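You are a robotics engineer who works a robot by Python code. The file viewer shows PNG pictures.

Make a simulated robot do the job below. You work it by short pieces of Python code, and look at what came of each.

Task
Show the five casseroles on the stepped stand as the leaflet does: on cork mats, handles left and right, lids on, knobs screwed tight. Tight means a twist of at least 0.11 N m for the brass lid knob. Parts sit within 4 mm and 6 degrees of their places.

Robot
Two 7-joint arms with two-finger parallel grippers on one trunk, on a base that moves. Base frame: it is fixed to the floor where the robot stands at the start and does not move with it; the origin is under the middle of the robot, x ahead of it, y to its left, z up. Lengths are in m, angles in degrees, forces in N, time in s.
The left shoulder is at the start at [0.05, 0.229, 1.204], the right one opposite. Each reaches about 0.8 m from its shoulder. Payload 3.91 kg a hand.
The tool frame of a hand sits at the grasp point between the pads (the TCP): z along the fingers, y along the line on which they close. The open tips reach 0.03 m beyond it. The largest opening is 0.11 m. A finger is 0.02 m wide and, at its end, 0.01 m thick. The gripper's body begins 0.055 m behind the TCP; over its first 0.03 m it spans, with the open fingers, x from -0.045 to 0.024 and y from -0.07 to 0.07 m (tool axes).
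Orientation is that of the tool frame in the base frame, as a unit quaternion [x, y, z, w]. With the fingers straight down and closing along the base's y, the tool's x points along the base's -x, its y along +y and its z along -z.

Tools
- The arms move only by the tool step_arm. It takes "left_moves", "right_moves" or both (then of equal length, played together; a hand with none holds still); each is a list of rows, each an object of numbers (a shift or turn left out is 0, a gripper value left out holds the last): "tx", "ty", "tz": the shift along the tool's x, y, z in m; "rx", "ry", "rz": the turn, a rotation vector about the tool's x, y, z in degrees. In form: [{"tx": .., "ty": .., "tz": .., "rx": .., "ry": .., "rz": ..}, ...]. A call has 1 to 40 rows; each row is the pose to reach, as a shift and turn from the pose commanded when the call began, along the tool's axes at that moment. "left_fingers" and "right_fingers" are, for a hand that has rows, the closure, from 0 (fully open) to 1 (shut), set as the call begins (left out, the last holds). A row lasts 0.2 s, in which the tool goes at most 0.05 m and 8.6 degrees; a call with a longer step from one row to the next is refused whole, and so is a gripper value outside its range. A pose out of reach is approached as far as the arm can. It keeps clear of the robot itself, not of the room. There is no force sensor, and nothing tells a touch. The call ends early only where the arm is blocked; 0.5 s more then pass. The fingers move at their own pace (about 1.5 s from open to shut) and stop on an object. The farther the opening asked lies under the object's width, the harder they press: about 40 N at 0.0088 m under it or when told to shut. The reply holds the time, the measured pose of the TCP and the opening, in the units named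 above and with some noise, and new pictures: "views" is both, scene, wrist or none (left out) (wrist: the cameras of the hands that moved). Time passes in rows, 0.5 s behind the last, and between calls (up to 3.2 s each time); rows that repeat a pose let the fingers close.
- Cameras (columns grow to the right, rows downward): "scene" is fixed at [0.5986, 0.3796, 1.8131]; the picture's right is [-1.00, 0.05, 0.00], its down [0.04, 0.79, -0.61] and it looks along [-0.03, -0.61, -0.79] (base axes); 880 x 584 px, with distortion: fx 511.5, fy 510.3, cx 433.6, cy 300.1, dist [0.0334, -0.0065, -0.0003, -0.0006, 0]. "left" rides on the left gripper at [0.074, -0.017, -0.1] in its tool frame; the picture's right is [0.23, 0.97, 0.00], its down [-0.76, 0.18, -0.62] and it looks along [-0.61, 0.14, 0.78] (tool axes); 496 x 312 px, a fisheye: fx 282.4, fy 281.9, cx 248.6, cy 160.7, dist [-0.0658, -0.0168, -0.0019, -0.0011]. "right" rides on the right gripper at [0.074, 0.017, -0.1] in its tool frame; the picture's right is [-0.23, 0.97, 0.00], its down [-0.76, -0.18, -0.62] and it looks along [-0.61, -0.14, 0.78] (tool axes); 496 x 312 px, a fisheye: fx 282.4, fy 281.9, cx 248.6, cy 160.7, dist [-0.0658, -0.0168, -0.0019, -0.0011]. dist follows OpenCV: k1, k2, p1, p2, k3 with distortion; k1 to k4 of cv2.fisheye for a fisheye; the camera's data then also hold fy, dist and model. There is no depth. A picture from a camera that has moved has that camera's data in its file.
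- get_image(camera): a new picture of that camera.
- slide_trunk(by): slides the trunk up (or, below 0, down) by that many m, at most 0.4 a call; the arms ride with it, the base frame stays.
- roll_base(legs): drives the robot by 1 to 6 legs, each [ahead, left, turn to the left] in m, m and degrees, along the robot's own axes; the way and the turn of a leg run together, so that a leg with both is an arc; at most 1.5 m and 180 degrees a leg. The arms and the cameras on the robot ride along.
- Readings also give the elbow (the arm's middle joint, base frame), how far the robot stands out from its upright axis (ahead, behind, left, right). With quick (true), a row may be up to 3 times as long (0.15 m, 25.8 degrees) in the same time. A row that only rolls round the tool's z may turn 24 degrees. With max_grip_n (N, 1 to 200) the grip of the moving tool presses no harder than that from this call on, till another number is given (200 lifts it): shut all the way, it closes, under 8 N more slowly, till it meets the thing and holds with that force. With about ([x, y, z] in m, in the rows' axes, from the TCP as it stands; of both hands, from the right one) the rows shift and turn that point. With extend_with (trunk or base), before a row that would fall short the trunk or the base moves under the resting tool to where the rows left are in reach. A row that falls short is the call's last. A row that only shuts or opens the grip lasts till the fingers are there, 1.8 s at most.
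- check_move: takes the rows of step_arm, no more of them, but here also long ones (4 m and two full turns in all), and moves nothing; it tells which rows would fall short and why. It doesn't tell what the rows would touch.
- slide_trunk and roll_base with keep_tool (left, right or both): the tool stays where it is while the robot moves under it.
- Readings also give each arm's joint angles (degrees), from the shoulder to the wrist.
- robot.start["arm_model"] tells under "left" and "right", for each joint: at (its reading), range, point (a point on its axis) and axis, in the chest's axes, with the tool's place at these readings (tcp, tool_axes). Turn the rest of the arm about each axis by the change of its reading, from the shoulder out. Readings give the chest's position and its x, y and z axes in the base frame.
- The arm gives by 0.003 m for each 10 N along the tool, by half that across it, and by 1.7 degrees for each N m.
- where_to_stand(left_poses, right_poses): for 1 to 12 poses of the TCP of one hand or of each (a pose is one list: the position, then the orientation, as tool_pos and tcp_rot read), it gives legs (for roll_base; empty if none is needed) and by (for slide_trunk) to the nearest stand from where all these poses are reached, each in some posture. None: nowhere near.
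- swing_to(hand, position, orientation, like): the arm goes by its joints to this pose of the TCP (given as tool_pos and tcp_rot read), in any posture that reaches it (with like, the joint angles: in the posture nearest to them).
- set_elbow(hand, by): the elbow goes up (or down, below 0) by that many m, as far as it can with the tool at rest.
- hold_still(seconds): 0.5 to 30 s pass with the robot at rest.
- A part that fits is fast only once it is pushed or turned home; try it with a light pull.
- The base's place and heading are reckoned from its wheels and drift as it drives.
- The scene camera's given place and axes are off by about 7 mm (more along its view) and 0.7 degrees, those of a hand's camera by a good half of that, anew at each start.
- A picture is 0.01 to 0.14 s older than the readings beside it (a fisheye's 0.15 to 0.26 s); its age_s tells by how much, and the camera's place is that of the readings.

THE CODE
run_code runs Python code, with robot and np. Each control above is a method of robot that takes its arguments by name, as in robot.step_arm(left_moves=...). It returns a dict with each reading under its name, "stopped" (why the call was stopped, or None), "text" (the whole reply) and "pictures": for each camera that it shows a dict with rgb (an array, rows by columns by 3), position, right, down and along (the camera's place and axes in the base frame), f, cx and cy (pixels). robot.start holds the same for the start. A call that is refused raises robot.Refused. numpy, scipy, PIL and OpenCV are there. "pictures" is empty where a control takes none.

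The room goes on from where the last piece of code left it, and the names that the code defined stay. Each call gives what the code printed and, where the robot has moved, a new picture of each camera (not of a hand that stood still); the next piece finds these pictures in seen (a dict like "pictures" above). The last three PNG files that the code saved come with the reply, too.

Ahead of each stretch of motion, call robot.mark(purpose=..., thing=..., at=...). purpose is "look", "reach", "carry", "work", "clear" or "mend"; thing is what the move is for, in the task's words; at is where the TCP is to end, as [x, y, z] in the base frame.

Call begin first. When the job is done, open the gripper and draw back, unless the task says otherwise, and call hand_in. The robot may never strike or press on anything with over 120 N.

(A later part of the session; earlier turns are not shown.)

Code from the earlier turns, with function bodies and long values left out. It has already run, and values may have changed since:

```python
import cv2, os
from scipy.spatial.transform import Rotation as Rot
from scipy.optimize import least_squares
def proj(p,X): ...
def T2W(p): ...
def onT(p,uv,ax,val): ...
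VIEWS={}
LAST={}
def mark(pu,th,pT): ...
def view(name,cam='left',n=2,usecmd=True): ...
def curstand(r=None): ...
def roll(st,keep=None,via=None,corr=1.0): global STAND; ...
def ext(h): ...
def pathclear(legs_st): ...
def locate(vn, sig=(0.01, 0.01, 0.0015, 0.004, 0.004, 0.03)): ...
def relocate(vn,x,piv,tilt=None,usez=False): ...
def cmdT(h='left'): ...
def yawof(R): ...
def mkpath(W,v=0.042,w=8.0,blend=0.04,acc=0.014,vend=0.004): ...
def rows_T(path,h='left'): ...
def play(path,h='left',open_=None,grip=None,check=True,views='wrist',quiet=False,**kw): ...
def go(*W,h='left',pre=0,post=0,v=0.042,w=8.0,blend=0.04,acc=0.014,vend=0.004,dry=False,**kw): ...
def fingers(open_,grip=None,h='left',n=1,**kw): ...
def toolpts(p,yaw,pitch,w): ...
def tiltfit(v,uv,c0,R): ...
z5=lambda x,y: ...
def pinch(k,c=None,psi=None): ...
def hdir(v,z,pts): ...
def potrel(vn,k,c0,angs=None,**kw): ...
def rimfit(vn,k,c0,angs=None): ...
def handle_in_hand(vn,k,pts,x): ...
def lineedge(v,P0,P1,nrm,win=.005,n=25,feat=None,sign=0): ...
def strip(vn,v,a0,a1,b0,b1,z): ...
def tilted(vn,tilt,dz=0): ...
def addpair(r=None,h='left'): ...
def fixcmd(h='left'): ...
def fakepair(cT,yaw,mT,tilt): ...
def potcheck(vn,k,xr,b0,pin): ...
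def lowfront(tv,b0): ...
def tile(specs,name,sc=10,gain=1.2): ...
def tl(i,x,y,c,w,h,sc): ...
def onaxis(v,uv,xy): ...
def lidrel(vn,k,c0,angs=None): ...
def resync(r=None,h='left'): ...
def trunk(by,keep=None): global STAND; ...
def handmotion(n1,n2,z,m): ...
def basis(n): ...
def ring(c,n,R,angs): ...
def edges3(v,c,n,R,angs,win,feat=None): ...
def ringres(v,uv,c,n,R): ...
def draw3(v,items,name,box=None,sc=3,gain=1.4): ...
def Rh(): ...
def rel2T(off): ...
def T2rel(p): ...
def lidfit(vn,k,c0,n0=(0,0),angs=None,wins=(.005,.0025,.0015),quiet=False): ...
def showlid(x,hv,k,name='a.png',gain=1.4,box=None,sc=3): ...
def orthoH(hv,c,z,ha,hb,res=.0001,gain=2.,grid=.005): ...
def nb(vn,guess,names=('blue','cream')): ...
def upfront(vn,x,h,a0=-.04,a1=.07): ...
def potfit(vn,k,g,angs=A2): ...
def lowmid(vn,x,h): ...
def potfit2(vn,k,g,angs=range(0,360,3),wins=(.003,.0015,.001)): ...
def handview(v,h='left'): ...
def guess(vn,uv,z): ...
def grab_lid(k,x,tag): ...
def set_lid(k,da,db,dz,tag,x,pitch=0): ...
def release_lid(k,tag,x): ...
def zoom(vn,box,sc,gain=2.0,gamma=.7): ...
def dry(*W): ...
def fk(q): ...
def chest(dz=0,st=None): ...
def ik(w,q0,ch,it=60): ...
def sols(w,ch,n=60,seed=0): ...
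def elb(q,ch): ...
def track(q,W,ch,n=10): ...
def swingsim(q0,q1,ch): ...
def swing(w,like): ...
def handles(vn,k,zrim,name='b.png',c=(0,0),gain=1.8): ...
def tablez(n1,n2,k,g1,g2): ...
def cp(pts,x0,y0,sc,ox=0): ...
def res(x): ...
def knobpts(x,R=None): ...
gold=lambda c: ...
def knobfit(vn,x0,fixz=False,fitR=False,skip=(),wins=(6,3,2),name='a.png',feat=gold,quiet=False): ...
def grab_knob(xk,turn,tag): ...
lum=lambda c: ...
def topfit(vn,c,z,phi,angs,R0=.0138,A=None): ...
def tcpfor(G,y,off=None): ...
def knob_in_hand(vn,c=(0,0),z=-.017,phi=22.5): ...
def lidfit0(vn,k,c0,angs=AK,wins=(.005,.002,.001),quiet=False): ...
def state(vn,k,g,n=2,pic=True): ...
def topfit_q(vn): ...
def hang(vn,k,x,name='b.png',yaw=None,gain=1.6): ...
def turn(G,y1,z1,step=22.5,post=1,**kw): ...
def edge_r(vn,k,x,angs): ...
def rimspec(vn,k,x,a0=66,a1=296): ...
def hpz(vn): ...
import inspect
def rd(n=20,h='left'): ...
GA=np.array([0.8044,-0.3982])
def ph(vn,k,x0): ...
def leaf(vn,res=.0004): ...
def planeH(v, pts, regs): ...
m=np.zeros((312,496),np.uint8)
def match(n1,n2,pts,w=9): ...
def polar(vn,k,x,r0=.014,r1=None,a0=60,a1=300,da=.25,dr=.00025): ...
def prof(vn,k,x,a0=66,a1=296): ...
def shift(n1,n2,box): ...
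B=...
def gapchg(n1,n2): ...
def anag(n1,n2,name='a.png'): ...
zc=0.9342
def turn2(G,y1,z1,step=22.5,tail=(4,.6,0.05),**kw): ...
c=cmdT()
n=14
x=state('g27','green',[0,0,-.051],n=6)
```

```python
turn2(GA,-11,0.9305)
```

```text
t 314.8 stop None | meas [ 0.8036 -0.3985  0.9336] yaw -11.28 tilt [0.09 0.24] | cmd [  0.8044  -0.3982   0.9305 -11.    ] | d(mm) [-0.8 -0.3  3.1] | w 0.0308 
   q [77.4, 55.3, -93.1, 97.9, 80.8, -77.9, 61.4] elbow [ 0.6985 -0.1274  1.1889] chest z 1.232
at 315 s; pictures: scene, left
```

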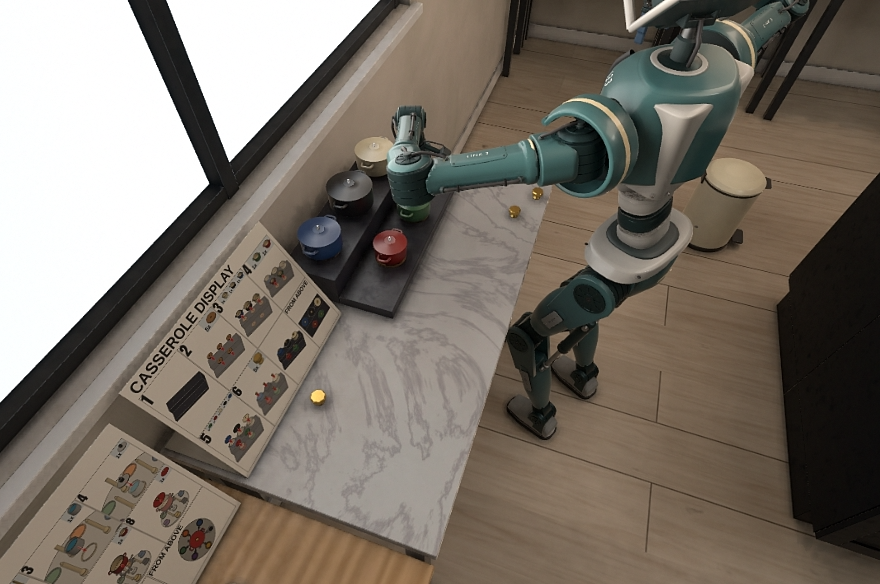

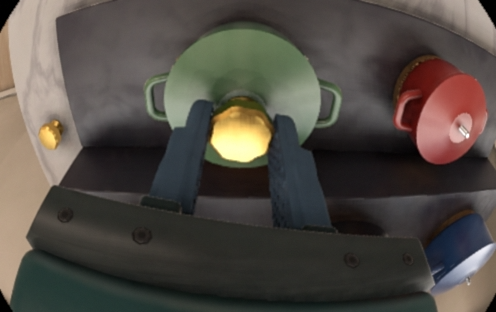

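```python
x=state('g28','green',[0,0,-.051],n=8,pic=False); hang('g28','green',x,name=None); rd(1); gapchg('g21','g28'); gapchg('g17','g28'); gapchg('g12','g28'); anag('g21','g28')
```

```text
g28 yaw -11 lid [  0.1  -0.  -50.3] knob [ -0.3  -0.  -15.6] phi 21.7 | knob top above lid edge 34.8
   handles (deg, quality) [(-3.9, 0.63), (1.0, 0.52)]
   rd: d(mm,deg) [ 1.48 -1.21  2.14 -0.09] sd [0. 0. 0. 0.]
g21 -> g28 dx -0.47 knob dz 0.81 lid dz 1.65  closed by 0.84 mm res [-0.02 -0.06  0.    0.04  0.03 -0.01]
g17 -> g28 dx -0.48 knob dz 0.72 lid dz 2.36  closed by 1.64 mm res [-0.19 -0.12  0.    0.08  0.1   0.  ]
g12 -> g28 dx -0.11 knob dz 0.19 lid dz 3.02  closed by 2.83 mm res [-0.13 -0.15  0.    0.1   0.09 -0.01]
at 315 s; pictures: a.png
```

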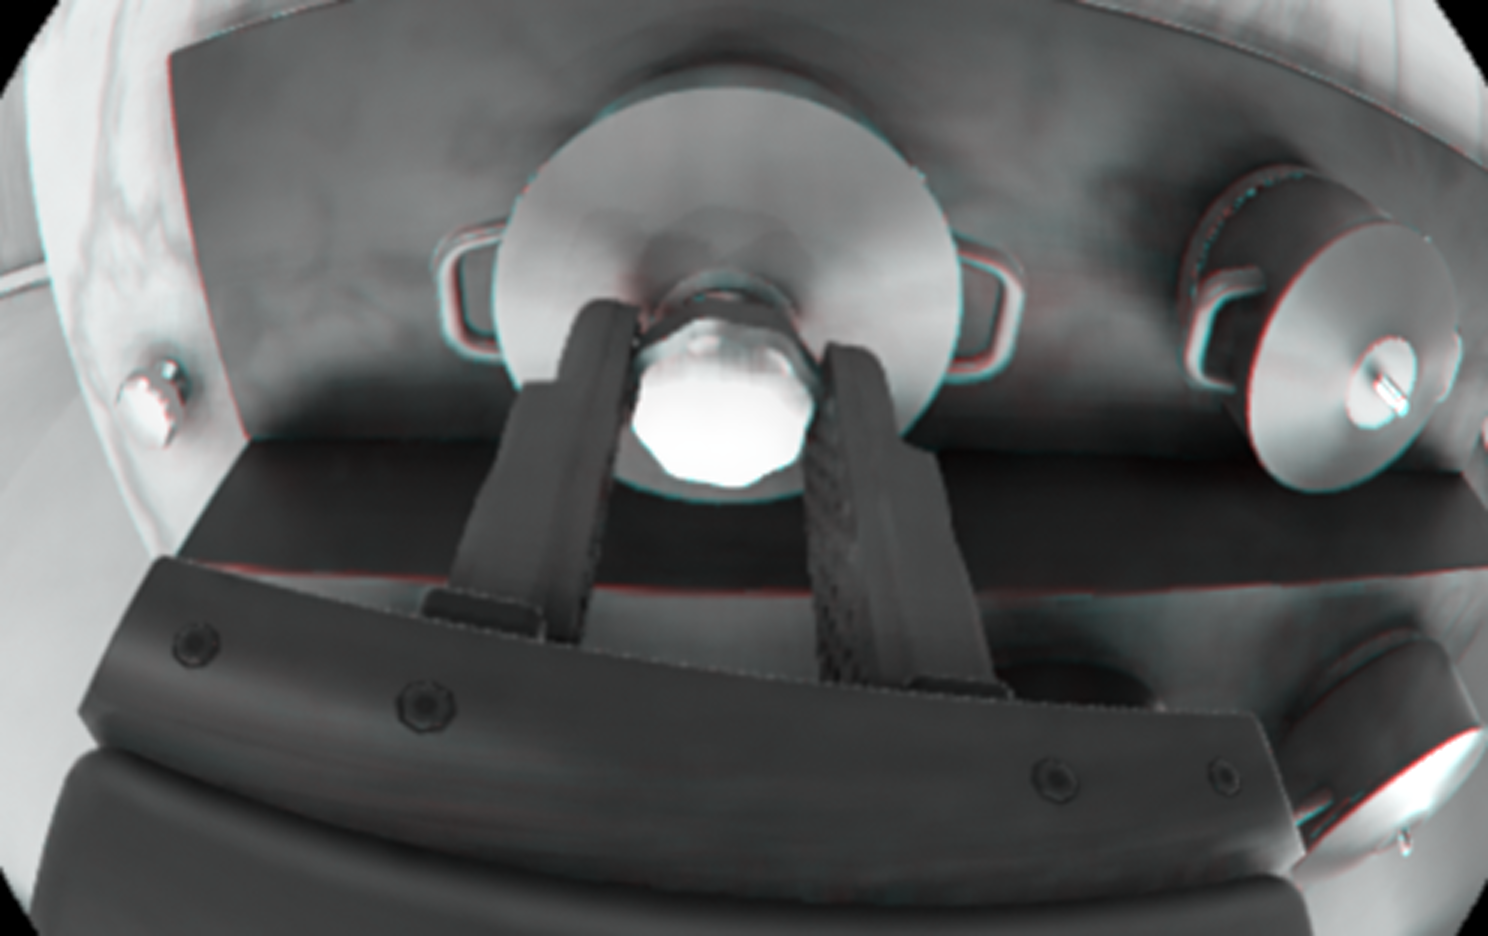

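```python
def chk(vn,k,z=-.0505,n=4):
    x=state(vn,k,[0,0,z],n=n,pic=False); o=hang(vn,k,x,name=None); r=LAST['r']; d=rd(1)[0]; return x,o,d
turn2(GA,-75,0.9303); x,o,d=chk('g29','green')
```

```text
t 316.1 stop None | meas [ 0.8031 -0.3985  0.9335] yaw -75.16 tilt [ 0.26 -0.25] | cmd [  0.8044  -0.3982   0.9303 -75.    ] | d(mm) [-1.3 -0.3  3.2] | w 0.0308 
   q [79.8, 55.5, -96.4, 98.3, 81.9, -76.1, -2.5] elbow [ 0.6988 -0.1242  1.1951] chest z 1.2318
g29 yaw -75 lid [ -0.1  -0.  -49.9] knob [  0.1   0.1 -16.2] phi 22.3 | knob top above lid edge 33.7
   handles (deg, quality) [(-2.3, 0.53), (4.4, 0.42)]
   rd: d(mm,deg) [ 0.08 -0.67  2.82 -0.22] sd [0. 0. 0. 0.]
at 316 s; pictures: scene, left
```

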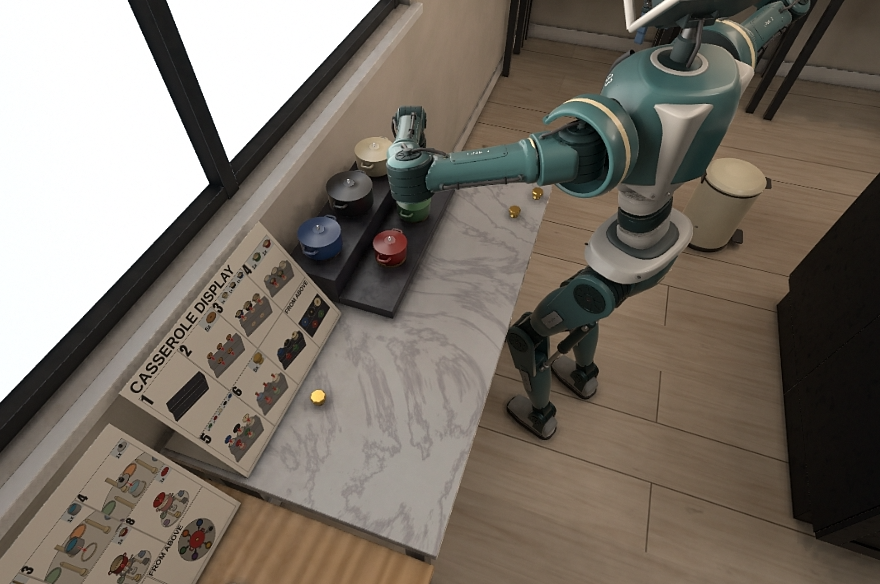

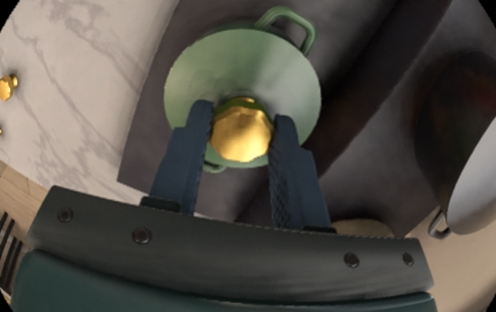

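```python
turn2(GA,-170,0.9301); x,o,d=chk('g30','green',n=8); gapchg('g23','g30')
```

```text
t 317.8 stop None | meas [ 0.8036 -0.3982  0.9334] yaw -170.17 tilt [ 0.07 -0.22] | cmd [   0.8044   -0.3982    0.9301 -170.    ] | d(mm) [-0.8  0.   3.3] | w 0.0308 
   q [81.7, 55.4, -98.5, 98.2, 83.1, -75.3, -97.5] elbow [ 0.7021 -0.1281  1.2001] chest z 1.2312
g30 yaw -170 lid [ -0.   -0.1 -50.1] knob [ -0.1   0.1 -15.9] phi 21.9 | knob top above lid edge 34.2
   handles (deg, quality) [(-1.8, 0.76), (-3.3, 0.54)]
   rd: d(mm,deg) [-1.05 -0.92  3.53  0.02] sd [0. 0. 0. 0.]
g23 -> g30 dx -0.31 knob dz 0.58 lid dz 0.67  closed by 0.09 mm res [-0.02  0.11 -0.03 -0.05 -0.02  0.02]
at 318 s; pictures: scene, left
```

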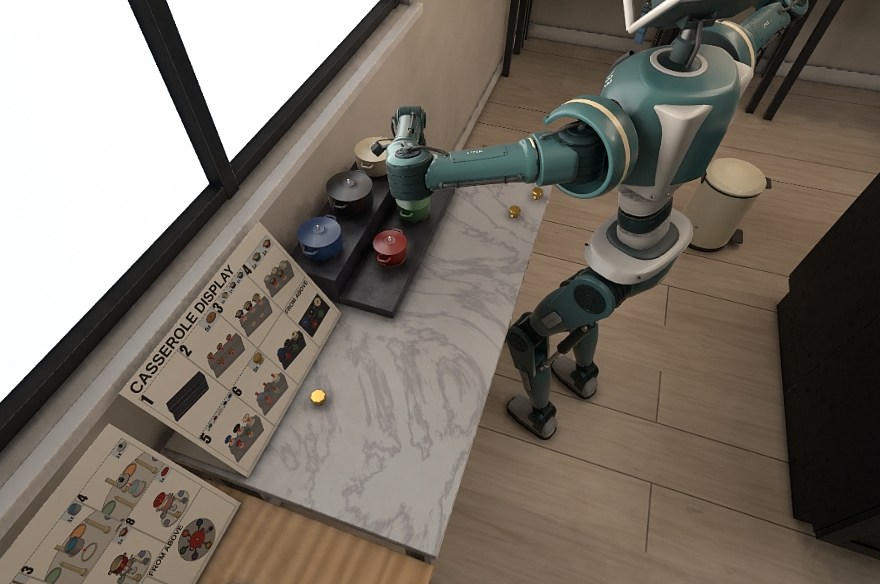

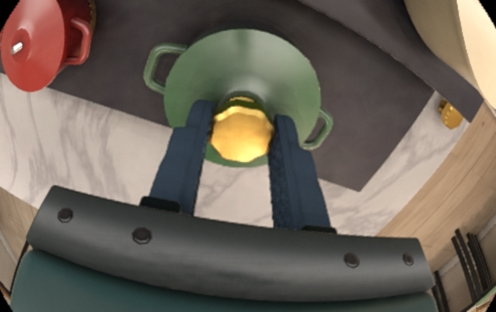

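```python
def gap2(n1,n2,k='green',z=-.051):
    x1,_=lidfit0(n1,k,[0,0,z],quiet=True,wins=(.005,.002,.001,.001)); x2,_=lidfit0(n2,k,[0,0,z],quiet=True,wins=(.005,.002,.001,.001)); d=(x2-x1)[:3]*1000
    s={q:shift(n1,n2,B[q]) for q in ['foot','headedge','headbot']}
    dz=[(s['foot'][1]-1.63*d[0])/.8,(s['headedge'][1]-1.85*d[0])/1.01,(s['headbot'][1]-1.48*d[0])/1.22]
    print(n1,'->',n2,'lid d',np.round(d,2),'knob dz',np.round(dz,2),'closed %.2f'%(d[2]-np.mean(dz[1:])))
for a,b in [('g3','g11'),('g4','g12'),('g5','g13'),('g6','g23'),('g9','g14'),('g11','g16'),('g12','g17'),('g13','g18'),('g14','g19'),('g16','g20'),('g17','g21'),('g18','g22'),('g19','g24'),('g20','g26'),('g21','g28'),('g22','g29'),('g23','g30')]: gap2(a,b)
anag('g23','g30')
```

```text
g3 -> g11 lid d [-1.57 -0.4   1.27] knob dz [0.37 0.79 0.22] closed 0.76
g4 -> g12 lid d [-1.63 -0.18  1.62] knob dz [1.02 0.97 0.67] closed 0.80
g5 -> g13 lid d [-1.66 -0.22  1.59] knob dz [0.03 0.47 0.85] closed 0.93
g6 -> g23 lid d [-1.25 -0.12  2.66] knob dz [-0.1   0.1   0.35] closed 2.44
g9 -> g14 lid d [-1.69 -0.16  1.75] knob dz [0.77 0.88 0.99] closed 0.82
g11 -> g16 lid d [0.45 0.1  0.24] knob dz [-0.65 -0.7  -0.68] closed 0.93
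g12 -> g17 lid d [0.44 0.06 0.28] knob dz [-0.64 -0.84 -0.65] closed 1.03
g13 -> g18 lid d [0.47 0.06 0.2 ] knob dz [-0.71 -0.74 -0.66] closed 0.90
g14 -> g19 lid d [0.52 0.04 0.11] knob dz [-0.88 -0.84 -0.72] closed 0.89
g16 -> g20 lid d [-0.03  0.02  0.77] knob dz [-0.05 -0.06 -0.14] closed 0.87
g17 -> g21 lid d [-0.04  0.02  0.73] knob dz [-0.02 -0.12 -0.09] closed 0.84
g18 -> g22 lid d [-0.04  0.02  0.7 ] knob dz [-0.01 -0.12 -0.32] closed 0.92
g19 -> g24 lid d [-0.08 -0.01  0.76] knob dz [ 0.06  0.01 -0.14] closed 0.82
g20 -> g26 lid d [-0.46 -0.08  1.75] knob dz [0.73 0.89 0.72] closed 0.94
g21 -> g28 lid d [-0.39 -0.07  1.61] knob dz [0.73 0.67 0.69] closed 0.94
g22 -> g29 lid d [-0.47 -0.06  1.73] knob dz [1.26 0.99 0.03] closed 1.22
g23 -> g30 lid d [-0.4  -0.06  1.47] knob dz [0.63 0.78 0.73] closed 0.71
at 318 s; pictures: a.png
```

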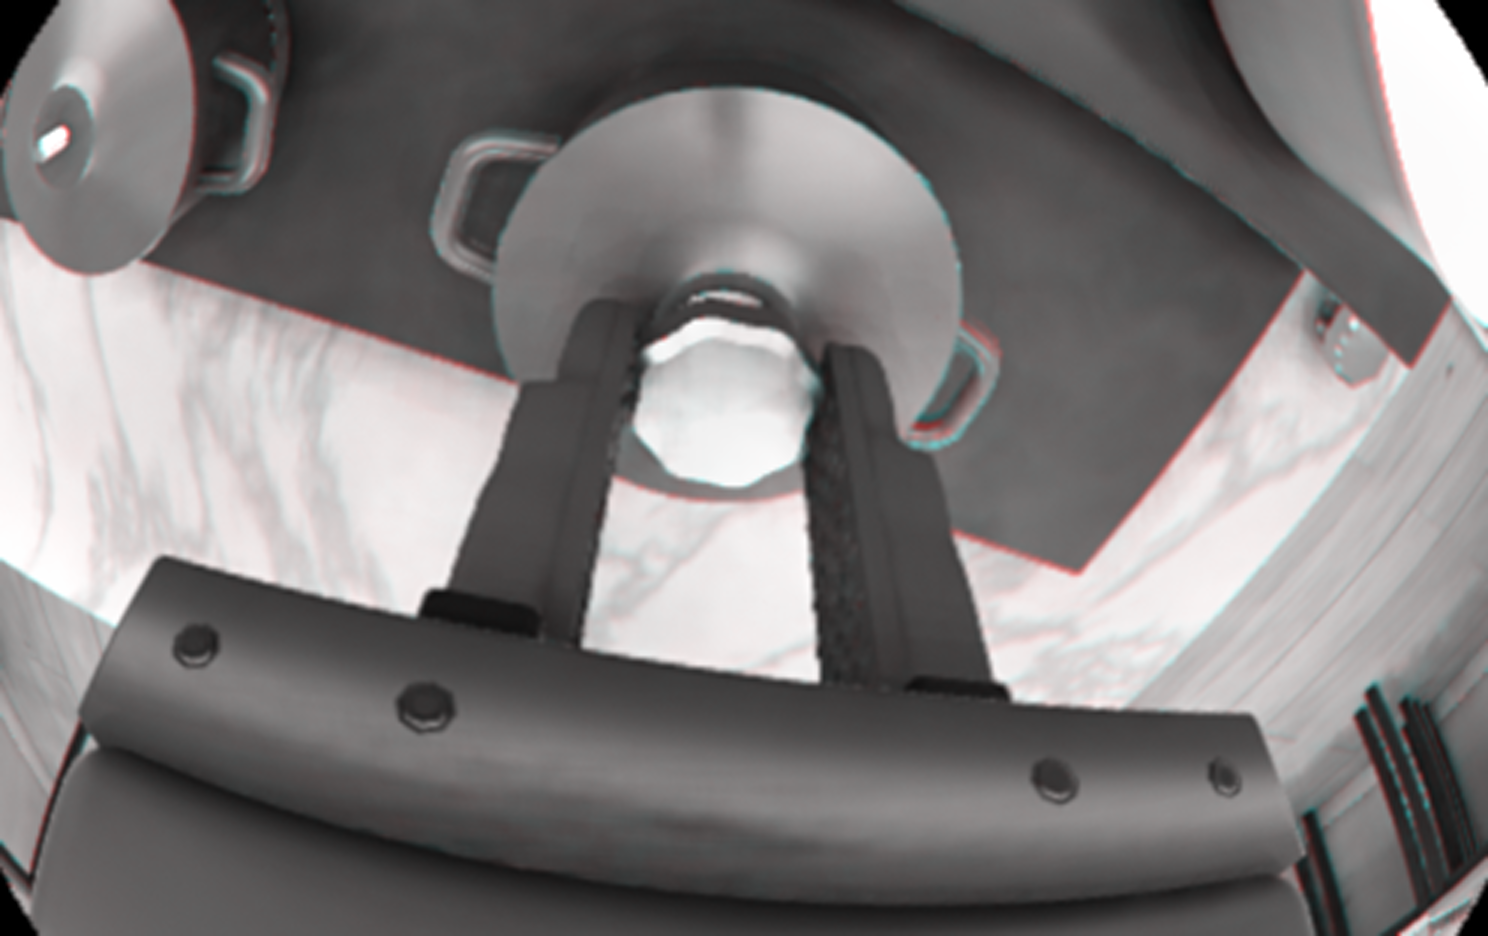

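```python
print(cmdT())
mark('work','brass lid knob on the green lid',np.r_[GA,0.927])
pth=np.array([np.r_[GA,z,y,0] for z,y in [(0.9283,-170.3),(0.9268,-171.5),(0.9268,-174),(0.9268,-176.5),(0.9268,-177.7),(0.9268,-178)]])
play(pth)
```

```text
[   0.8044   -0.3982    0.9301 -170.    ]
t 319.1 stop None | meas [ 0.8034 -0.3983  0.9334] yaw -177.70 tilt [ 0.19 -0.31] | cmd [   0.8044   -0.3982    0.9268 -178.    ] | d(mm) [-1.  -0.1  6.6] | w 0.0308 
   q [82.1, 55.3, -99.4, 98.1, 83.0, -74.7, -104.9] elbow [ 0.7013 -0.1278  1.2056] chest z 1.2312
at 319 s; pictures: scene, left
```

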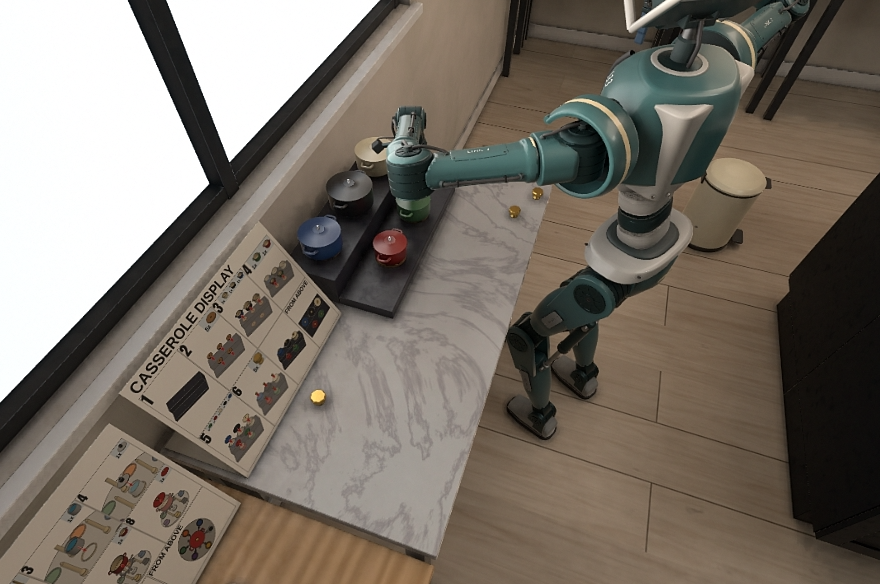

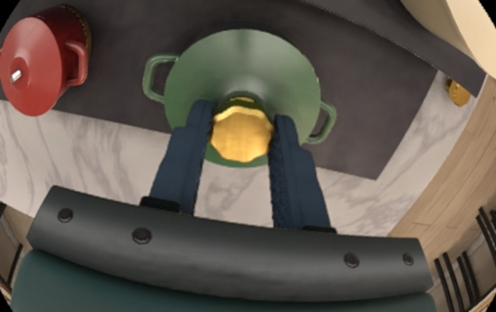

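```python
x,o,d=chk('g31','green',n=8); hang('g31','green',x); gap2('g30','g31')
```

```text
g31 yaw -178 lid [  0.1  -0.1 -50.1] knob [ -0.1   0.  -15.9] phi 22.1 | knob top above lid edge 34.2
   handles (deg, quality) [(-2.4, 0.77), (-4.1, 0.55)]
   rd: d(mm,deg) [-0.09 -0.4   6.35  0.4 ] sd [0. 0. 0. 0.]
   handles (deg, quality) [(-2.4, 0.77), (-4.1, 0.55)]
g30 -> g31 lid d [ 0.07 -0.02  0.04] knob dz [-0.   -0.23 -0.26] closed 0.29
at 319 s; pictures: b.png
```

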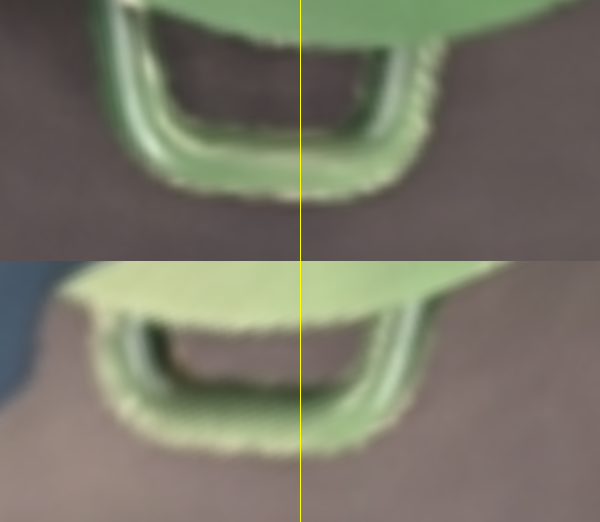

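```python
mark('clear','brass lid knob on the green lid',np.r_[GA,0.933])
play(np.array([np.r_[GA,z,-178,0] for z in (0.9300,0.9330,0.9333)]),open_=0.052)
```

```text
t 320.0 stop None | meas [ 0.8034 -0.3985  0.9342] yaw -178.04 tilt [0.11 0.03] | cmd [   0.8044   -0.3982    0.9333 -178.    ] | d(mm) [-1.  -0.3  0.9] | w 0.0517 
   q [82.3, 55.4, -99.4, 98.6, 83.0, -75.2, -105.0] elbow [ 0.7005 -0.1275  1.2033] chest z 1.232
at 320 s; pictures: scene, left
```

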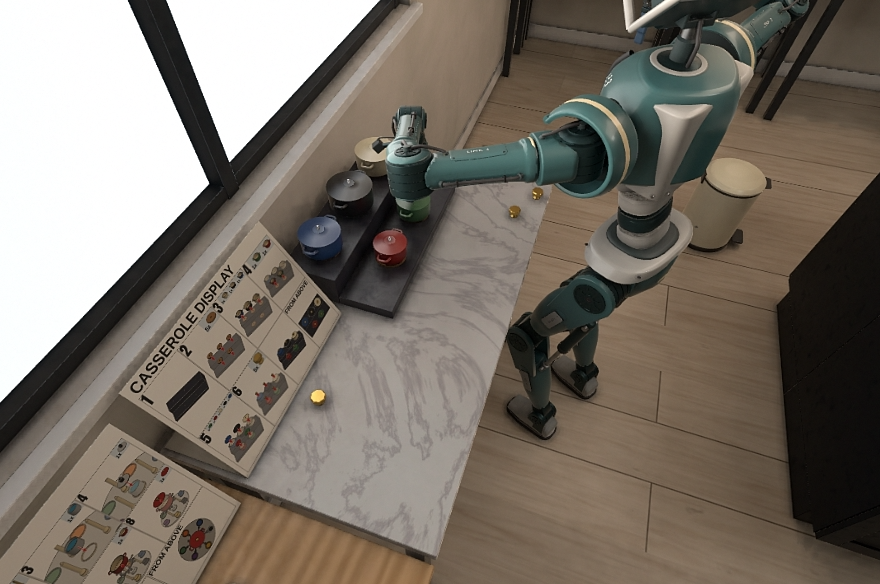

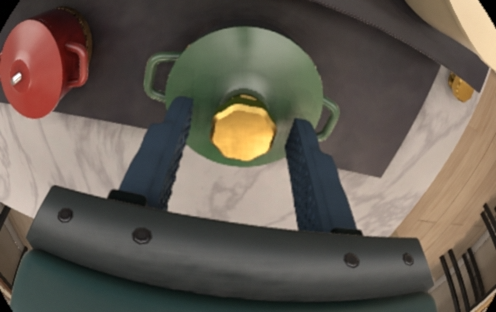

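```python
x,o,d=chk('g32','green',n=8)
m3=np.zeros((312,496),np.uint8)
cv2.fillPoly(m3,[np.array([[10,125],[120,140],[130,185],[50,178],[20,200]]),np.array([[355,195],[385,195],[445,110],[480,120],[470,200],[430,230],[360,225]])],255)
handmotion('g31','g32',0.80-.9334-.0036,m3); anag('g31','g32')
```

```text
g32 yaw -178 lid [ -1.7   0.7 -49.3] knob [ -1.9   0.6 -15. ] phi 21.7 | knob top above lid edge 34.3
   handles (deg, quality) [(-1.7, 0.69), (8.7, 0.55)]
   rd: d(mm,deg) [-3.03 -0.77  0.77 -0.09] sd [0. 0. 0. 0.]
hand motion mm [ 1.4  1.8 -0.7] deg [-0.58 -0.15 -1.48] 0.8593689177419606 111
at 320 s; pictures: a.png
```

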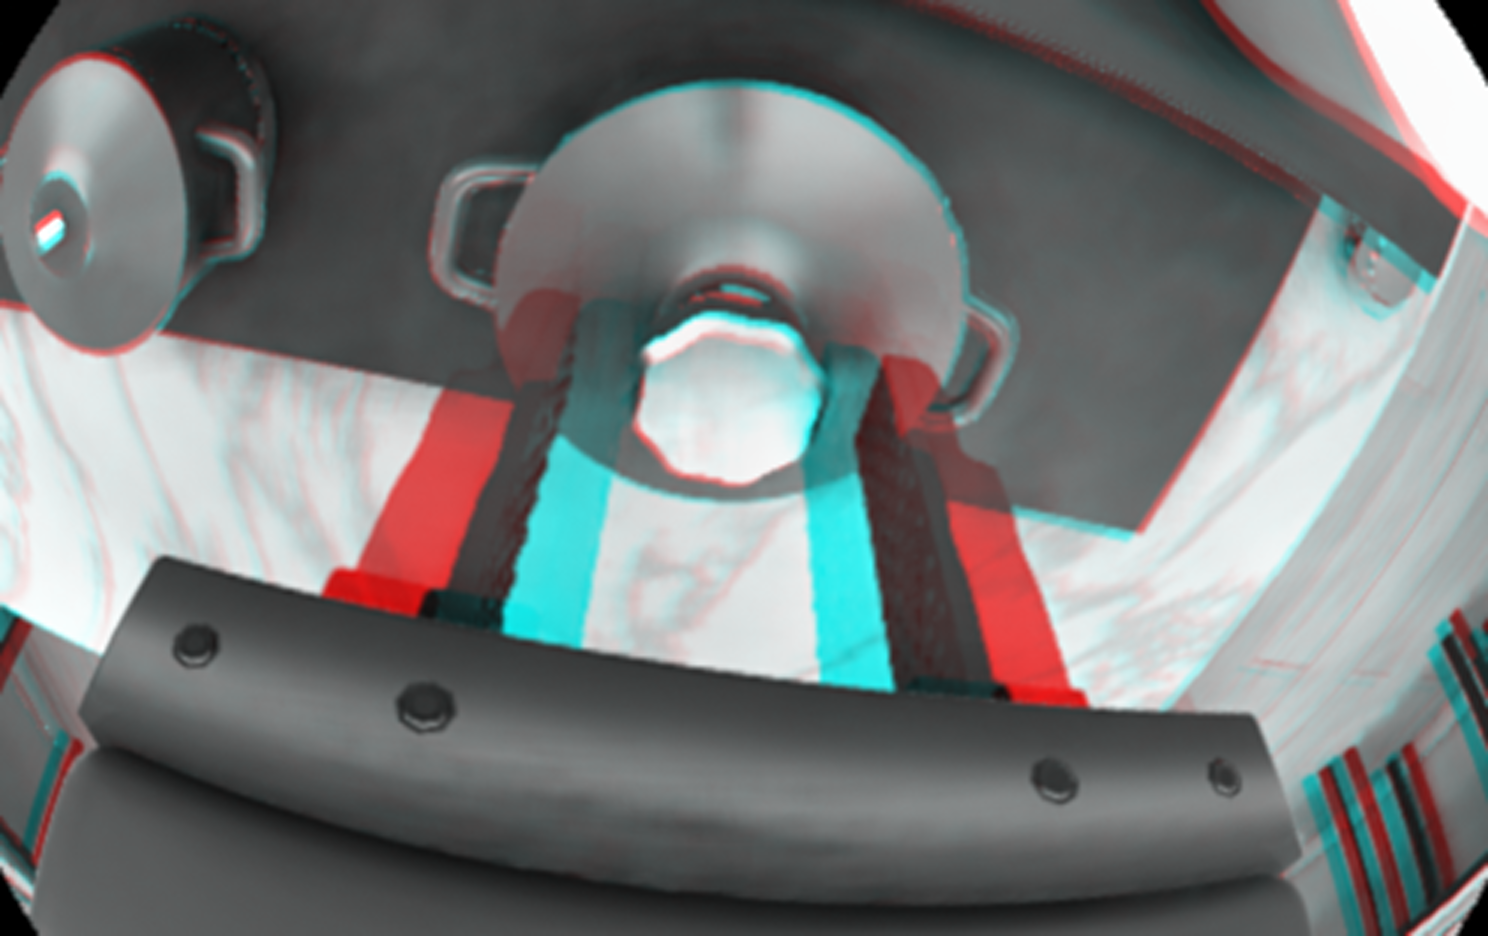

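```python
def hm2(n1,n2,regs,zt,show=None):
    v1,v2=VIEWS[n1],VIEWS[n2]; h1,h2=handview(v1),handview(v2)
    g1=cv2.cvtColor(v1['rgb'],cv2.COLOR_RGB2GRAY); g2=cv2.cvtColor(v2['rgb'],cv2.COLOR_RGB2GRAY); Xs=[];Ps=[];P1=[]
    for poly,z in regs:
        mm=np.zeros(g1.shape,np.uint8); cv2.fillPoly(mm,[np.array(poly)],255)
        pts=cv2.goodFeaturesToTrack(g1,25,0.03,5,mask=mm)
        if pts is None: continue
        p2,st,err=cv2.calcOpticalFlowPyrLK(g1,g2,pts,None,winSize=(13,13),maxLevel=1); ok=st[:,0]==1
        Xs.append(onT(h1,pts[:,0][ok],2,z-zt-.0036)); Ps.append(p2[:,0][ok]); P1.append(pts[:,0][ok])
    X=np.vstack(Xs); P=np.vstack(Ps); P1=np.vstack(P1)
    def f(x):
        R=Rot.from_rotvec(x[3:]).as_matrix(); return (proj(h2,T2W((X-x[:3])@R))-P).ravel()
    o=least_squares(f,np.zeros(6),loss='cauchy',f_scale=.25,x_scale=[.001]*3+[.005]*3)
    print('hand motion mm',np.round(o.x[:3]*1000,1),'deg',np.round(np.degrees(o.x[3:]),2),'med %.2f'%np.median(abs(o.fun)),len(P))
    return P1,P,o
regs=[([[8,125],[95,135],[105,175],[45,175],[15,195]],.80),([[395,175],[440,100],[465,115],[400,215],[365,215]],.80),([[222,180],[255,180],[255,212],[215,208]],.80),([[440,255],[480,205],[488,270],[460,300]],0.0),([[8,65],[28,65],[28,90],[8,90]],.895),([[372,170],[385,170],[385,184],[372,184]],.83)]
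P1,P,o=hm2('g31','g32',regs,.9334)
```

```text
hand motion mm [ 0.7 -0.4 -0.4] deg [-0.32 -0.19 -1.28] med 0.42 87
at 320 s; pictures: none, as the robot has not moved
```

```python
for y in (-51.1,-96.1):
    W=[np.r_[GA,0.972,-178+8],np.r_[0.70,-0.445,0.965,-178+(178+y)*.5],np.r_[0.543,-0.517,0.905,y+(-178-y)*.08],np.r_[0.543,-0.517,0.875,y]]
    p=go(*W,dry=True)
    print(np.round(p[:6],3))
for y in (-51.1,-96.1):
    dry(np.r_[GA,0.97,-178],np.r_[0.70,-0.445,0.965,-120],np.r_[0.543,-0.517,0.9,y],np.r_[0.543,-0.517,0.8394,y],np.r_[0.543,-0.517,0.90,y],np.r_[0.62,-0.43,0.96,y+50],np.r_[0.72,-0.32,0.975,y+100],np.r_[0.806,-0.2305,0.97,85],np.r_[0.806,-0.2305,0.93,85])
```

```text
19 every row is in reach
[[   0.804   -0.398    0.946 -175.403    0.   ]
 [   0.802   -0.399    0.965 -170.208    0.   ]
 [   0.79    -0.405    0.971 -162.416    0.   ]
 [   0.775   -0.411    0.97  -154.624    0.   ]
 [   0.761   -0.418    0.969 -146.832    0.   ]
 [   0.746   -0.424    0.968 -139.039    0.   ]]
13 every row is in reach
[[   0.804   -0.398    0.946 -175.336    0.   ]
 [   0.8     -0.4      0.966 -170.009    0.   ]
 [   0.779   -0.41     0.97  -162.017    0.   ]
 [   0.754   -0.421    0.969 -154.026    0.   ]
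 [   0.728   -0.432    0.967 -146.035    0.   ]
 [   0.702   -0.444    0.964 -138.044    0.   ]]
9 every row is in reach
9 every row is in reach
at 320 s; pictures: scene
```

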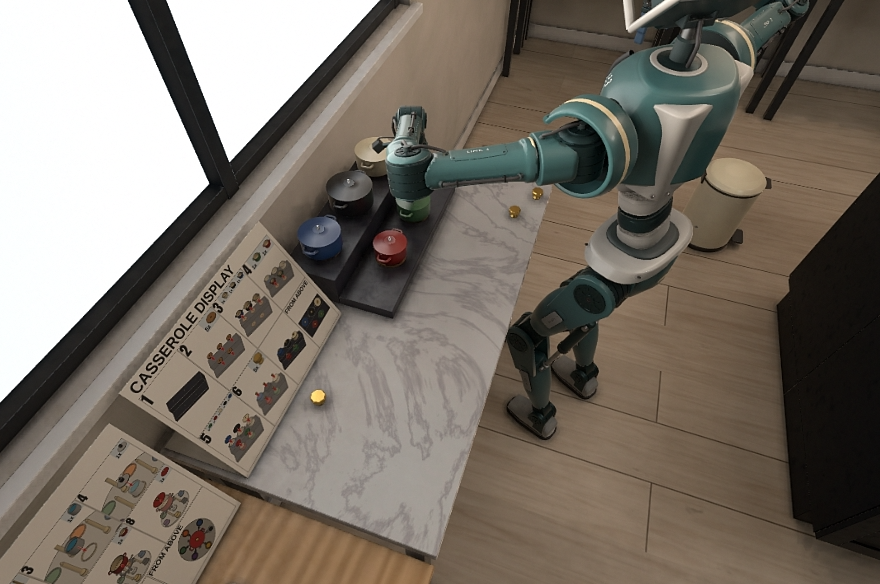

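```python
y=-51.1
mark('reach','brass lid knob',np.r_[0.543,-0.517,0.8394])
go(np.r_[GA,0.974,-178+6],np.r_[0.70,-0.445,0.965,-178+(178+y)*.5],np.r_[0.543,-0.517,0.905,y+(-178-y)*.08],np.r_[0.543,-0.517,0.875,y],vend=.0015,open_=0.056)
```

```text
t 324.2 stop None | meas [ 0.542 -0.517  0.876] yaw -51.20 tilt [0.25 0.06] | cmd [  0.543  -0.517   0.875 -51.1  ] | d(mm) [-1. -0.  1.] | w 0.0558 
   q [65.4, 26.7, -100.4, 120.0, 59.9, -83.5, 74.5] elbow [ 0.7004 -0.2688  1.1111] chest z 1.2325
at 324 s; pictures: scene, left
```

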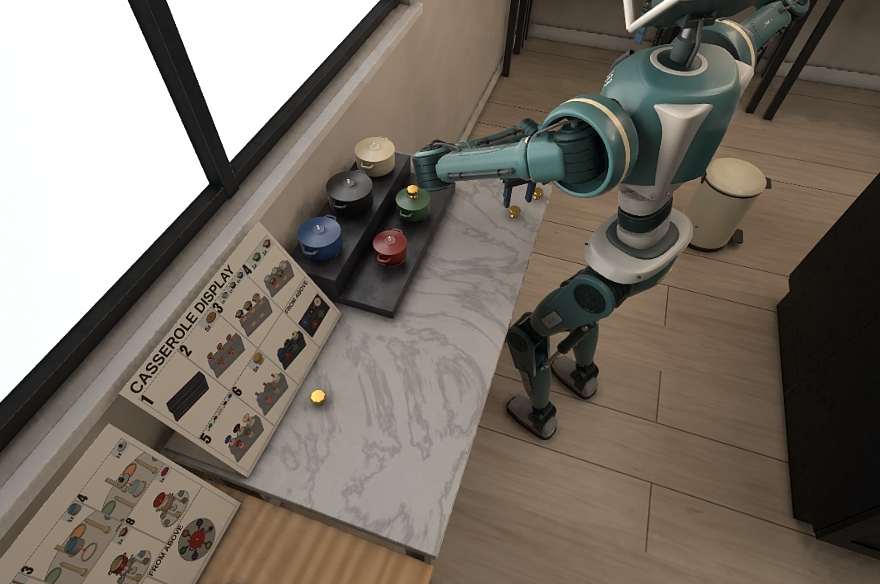

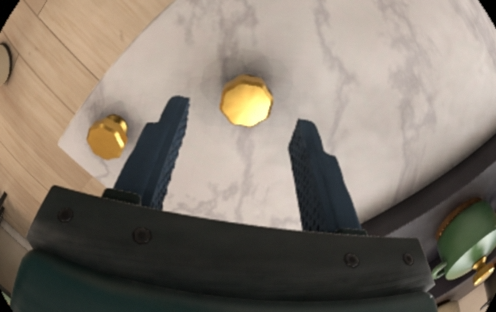

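```python
view('k2a',n=4); xk,_=knobfit('k2a',[0,0,-.0526,22.5],fixz=True); print(xk); xk2,_=knobfit('k2a',[0,0,-.0526,22.5],name=None)
```

```text
k2a knob top [ 0.0003  0.0027 -0.0526] corner dir -22.3 R 0.0163 med px 0.28
[  0.0003   0.0027  -0.0526 -22.2729]
k2a knob top [ 0.0006  0.0027 -0.0533] corner dir -22.2 R 0.0163 med px 0.29
at 324 s; pictures: a.png
```

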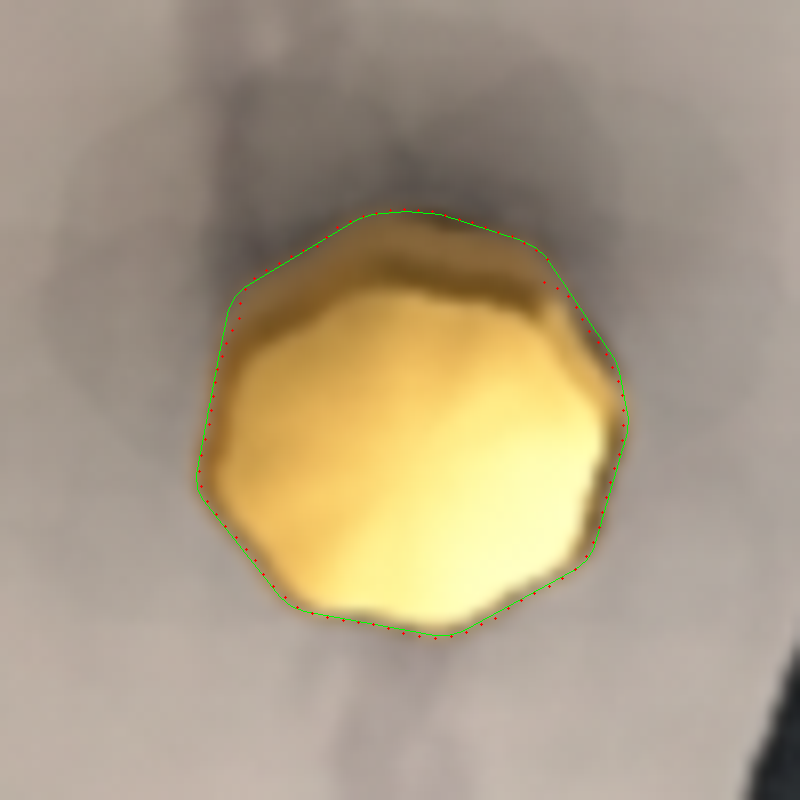

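```python
xb=grab_knob([xk[0]+.0008,xk[1],xk[2]],0.2,'k2b'); KO=np.array([0,0,-.017]); KO=knob_in_hand('k2b')[:3]; print(KO)
```

```text
t 325.3 stop None | meas [ 0.5452 -0.5166  0.8403] yaw -50.79 tilt [0.17 0.2 ] | cmd [  0.5458  -0.5162   0.8394 -50.9   ] | d(mm) [-0.6 -0.4  0.9] | w 0.0558 
   q [61.9, 26.5, -102.6, 115.5, 55.7, -79.9, 72.9] elbow [ 0.6949 -0.266   1.0961] chest z 1.2325
t 326.3 stop None | meas [ 0.545  -0.5167  0.8404] yaw -50.79 tilt [0.17 0.2 ] | cmd [  0.5458  -0.5162   0.8394 -50.9   ] | d(mm) [-0.8 -0.5  1. ] | w 0.0308 
   q [61.9, 26.5, -102.6, 115.5, 55.7, -79.9, 72.9] elbow [ 0.6949 -0.266   1.0961] chest z 1.2325
k2b knob top [-0.0013 -0.0002 -0.0144] corner dir -22.1 R 0.0163 med px 0.28
k2b c [0.0006 0.0004] R0 0.01371 A 0.00048 phi 21.6 med 0.00013
  knob [ 0.0023  0.0007 -0.0195]
[ 0.0023  0.0007 -0.0195]
at 326 s; pictures: scene, left, a.png
```

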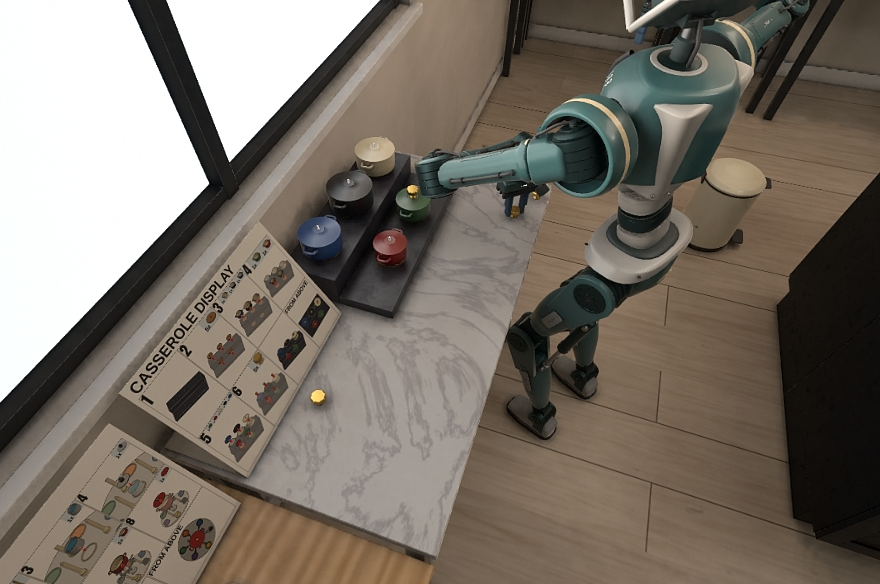

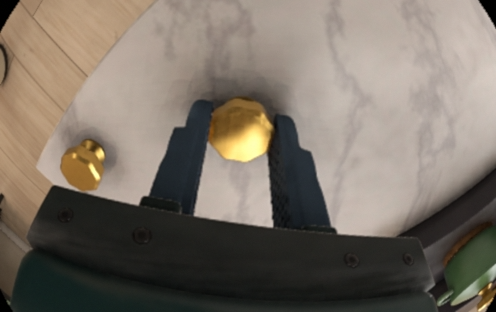

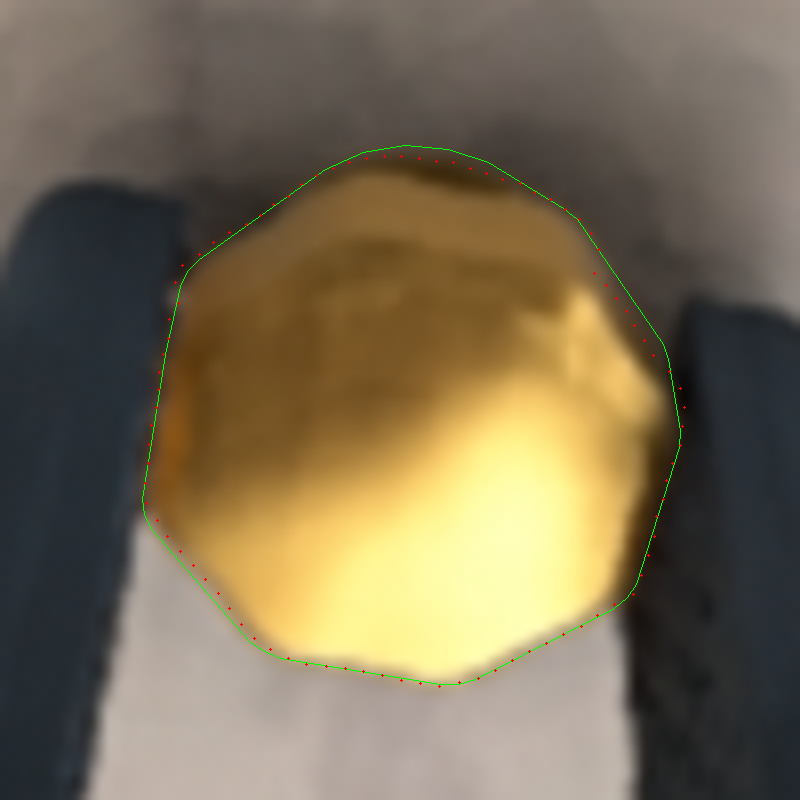

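```python
q0=np.array(LAST['r']['left_joint angles']); ch=chest(0)
W=[np.r_[cmdT()],np.r_[0.548,-0.514,0.90,-45],np.r_[0.70,-0.34,0.968,20],np.r_[0.806,-0.2305,0.965,60],np.r_[0.806,-0.2305,0.935,60]]
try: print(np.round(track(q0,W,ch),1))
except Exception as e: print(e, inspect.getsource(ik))
print(LAST['r']["left joints allow a turn about the tool's z of"])
for y in (60,70,80,90): dry(*[np.r_[w[:3],w[3] if i<3 else y] for i,w in enumerate(W)])
```

```text
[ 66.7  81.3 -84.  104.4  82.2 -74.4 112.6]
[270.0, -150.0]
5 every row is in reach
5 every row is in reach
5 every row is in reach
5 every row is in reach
at 326 s; pictures: scene
```

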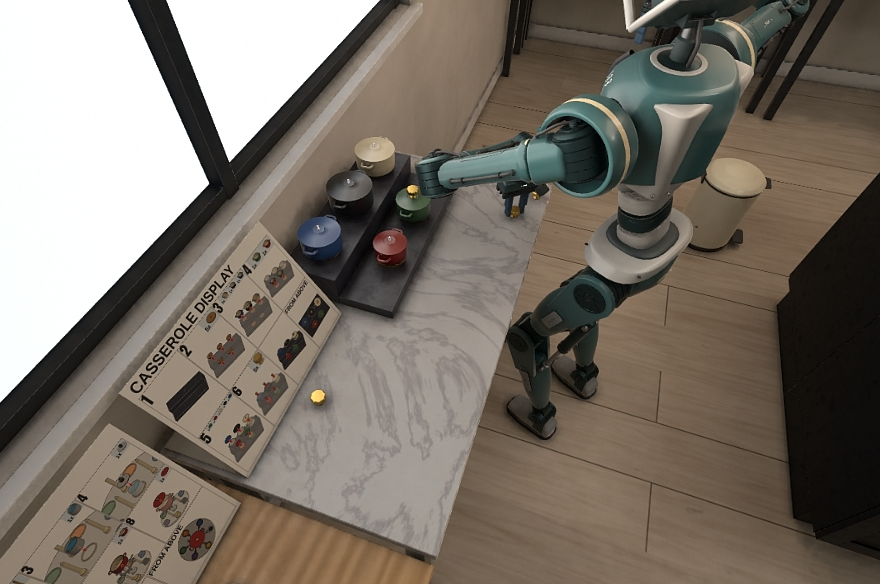

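```python
KO=np.array([0.0008,0,-.0175]); GR=np.array([0.806,-0.2305]); y0=100
P=np.r_[tcpfor(GR,y0),0.951,y0]
mark('carry','brass lid knob to the red lid',np.r_[P[:2],0.9347])
c=cmdT()
go(np.r_[c[:2],0.895,c[3]+10],np.r_[0.70,-0.34,0.972,30],np.r_[P[:2],0.972,y0-10],P,vend=.0012)
```

```text
t 330.9 stop None | meas [ 0.8078 -0.2302  0.9503] yaw 99.79 tilt [0.26 0.25] | cmd [  0.8061  -0.2313   0.951  100.    ] | d(mm) [ 1.7  1.  -0.7] | w 0.0308 
   q [63.1, 81.9, -77.1, 105.6, 82.4, -77.5, 152.6] elbow [ 0.6137 -0.0073  1.208 ] chest z 1.2324
at 331 s; pictures: scene, left
```

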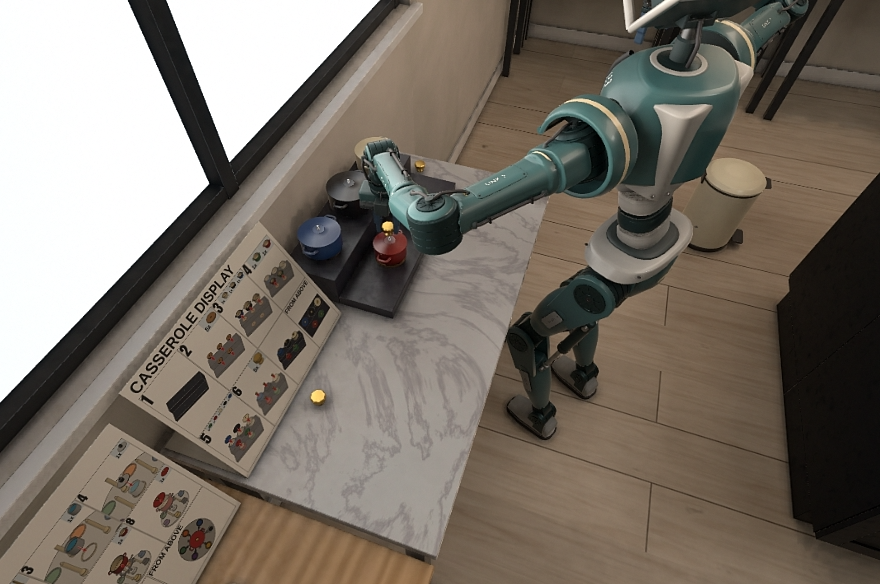

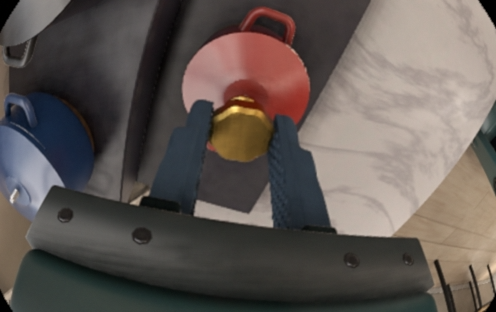

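```python
view('r1',n=6); x,hv=lidfit0('r1','red',[0.001,0,-.0705],wins=(.007,.004,.002,.001)); showlid(x,hv,'red',gain=1.2)
print(knob_in_hand('r1')); print(rd(1))
for vn in ['g1','g2','g3','g11','g16','g20','g26']: print(vn,np.round(topfit_q(vn),4))
```

```text
r1 red centre [ 0.0019  0.0026 -0.0734] n 68 med 0.00010
r1 c [0.001  0.0001] R0 0.01402 A 0.00037 phi 21.3 med 0.00019
  knob [ 0.001   0.0001 -0.0169]
[ 0.001   0.0001 -0.0169 21.3484]
   rd: d(mm,deg) [ 0.86  0.21 -0.78 -0.09] sd [0. 0. 0. 0.]
[[ 0.8624  0.2066 -0.7836 -0.0895]]
g1 [ 0.0017  0.     -0.0167 22.3385]
g2 [ 0.0016 -0.     -0.0168 22.6212]
g3 [ 0.0016 -0.     -0.0168 22.8893]
g11 [-0.0002  0.     -0.0159 22.3882]
g16 [ 0.0002  0.     -0.0166 21.9678]
g20 [ 0.0003  0.     -0.0167 21.3743]
g26 [-0.0002  0.     -0.0159 21.4115]
at 331 s; pictures: a.png
```

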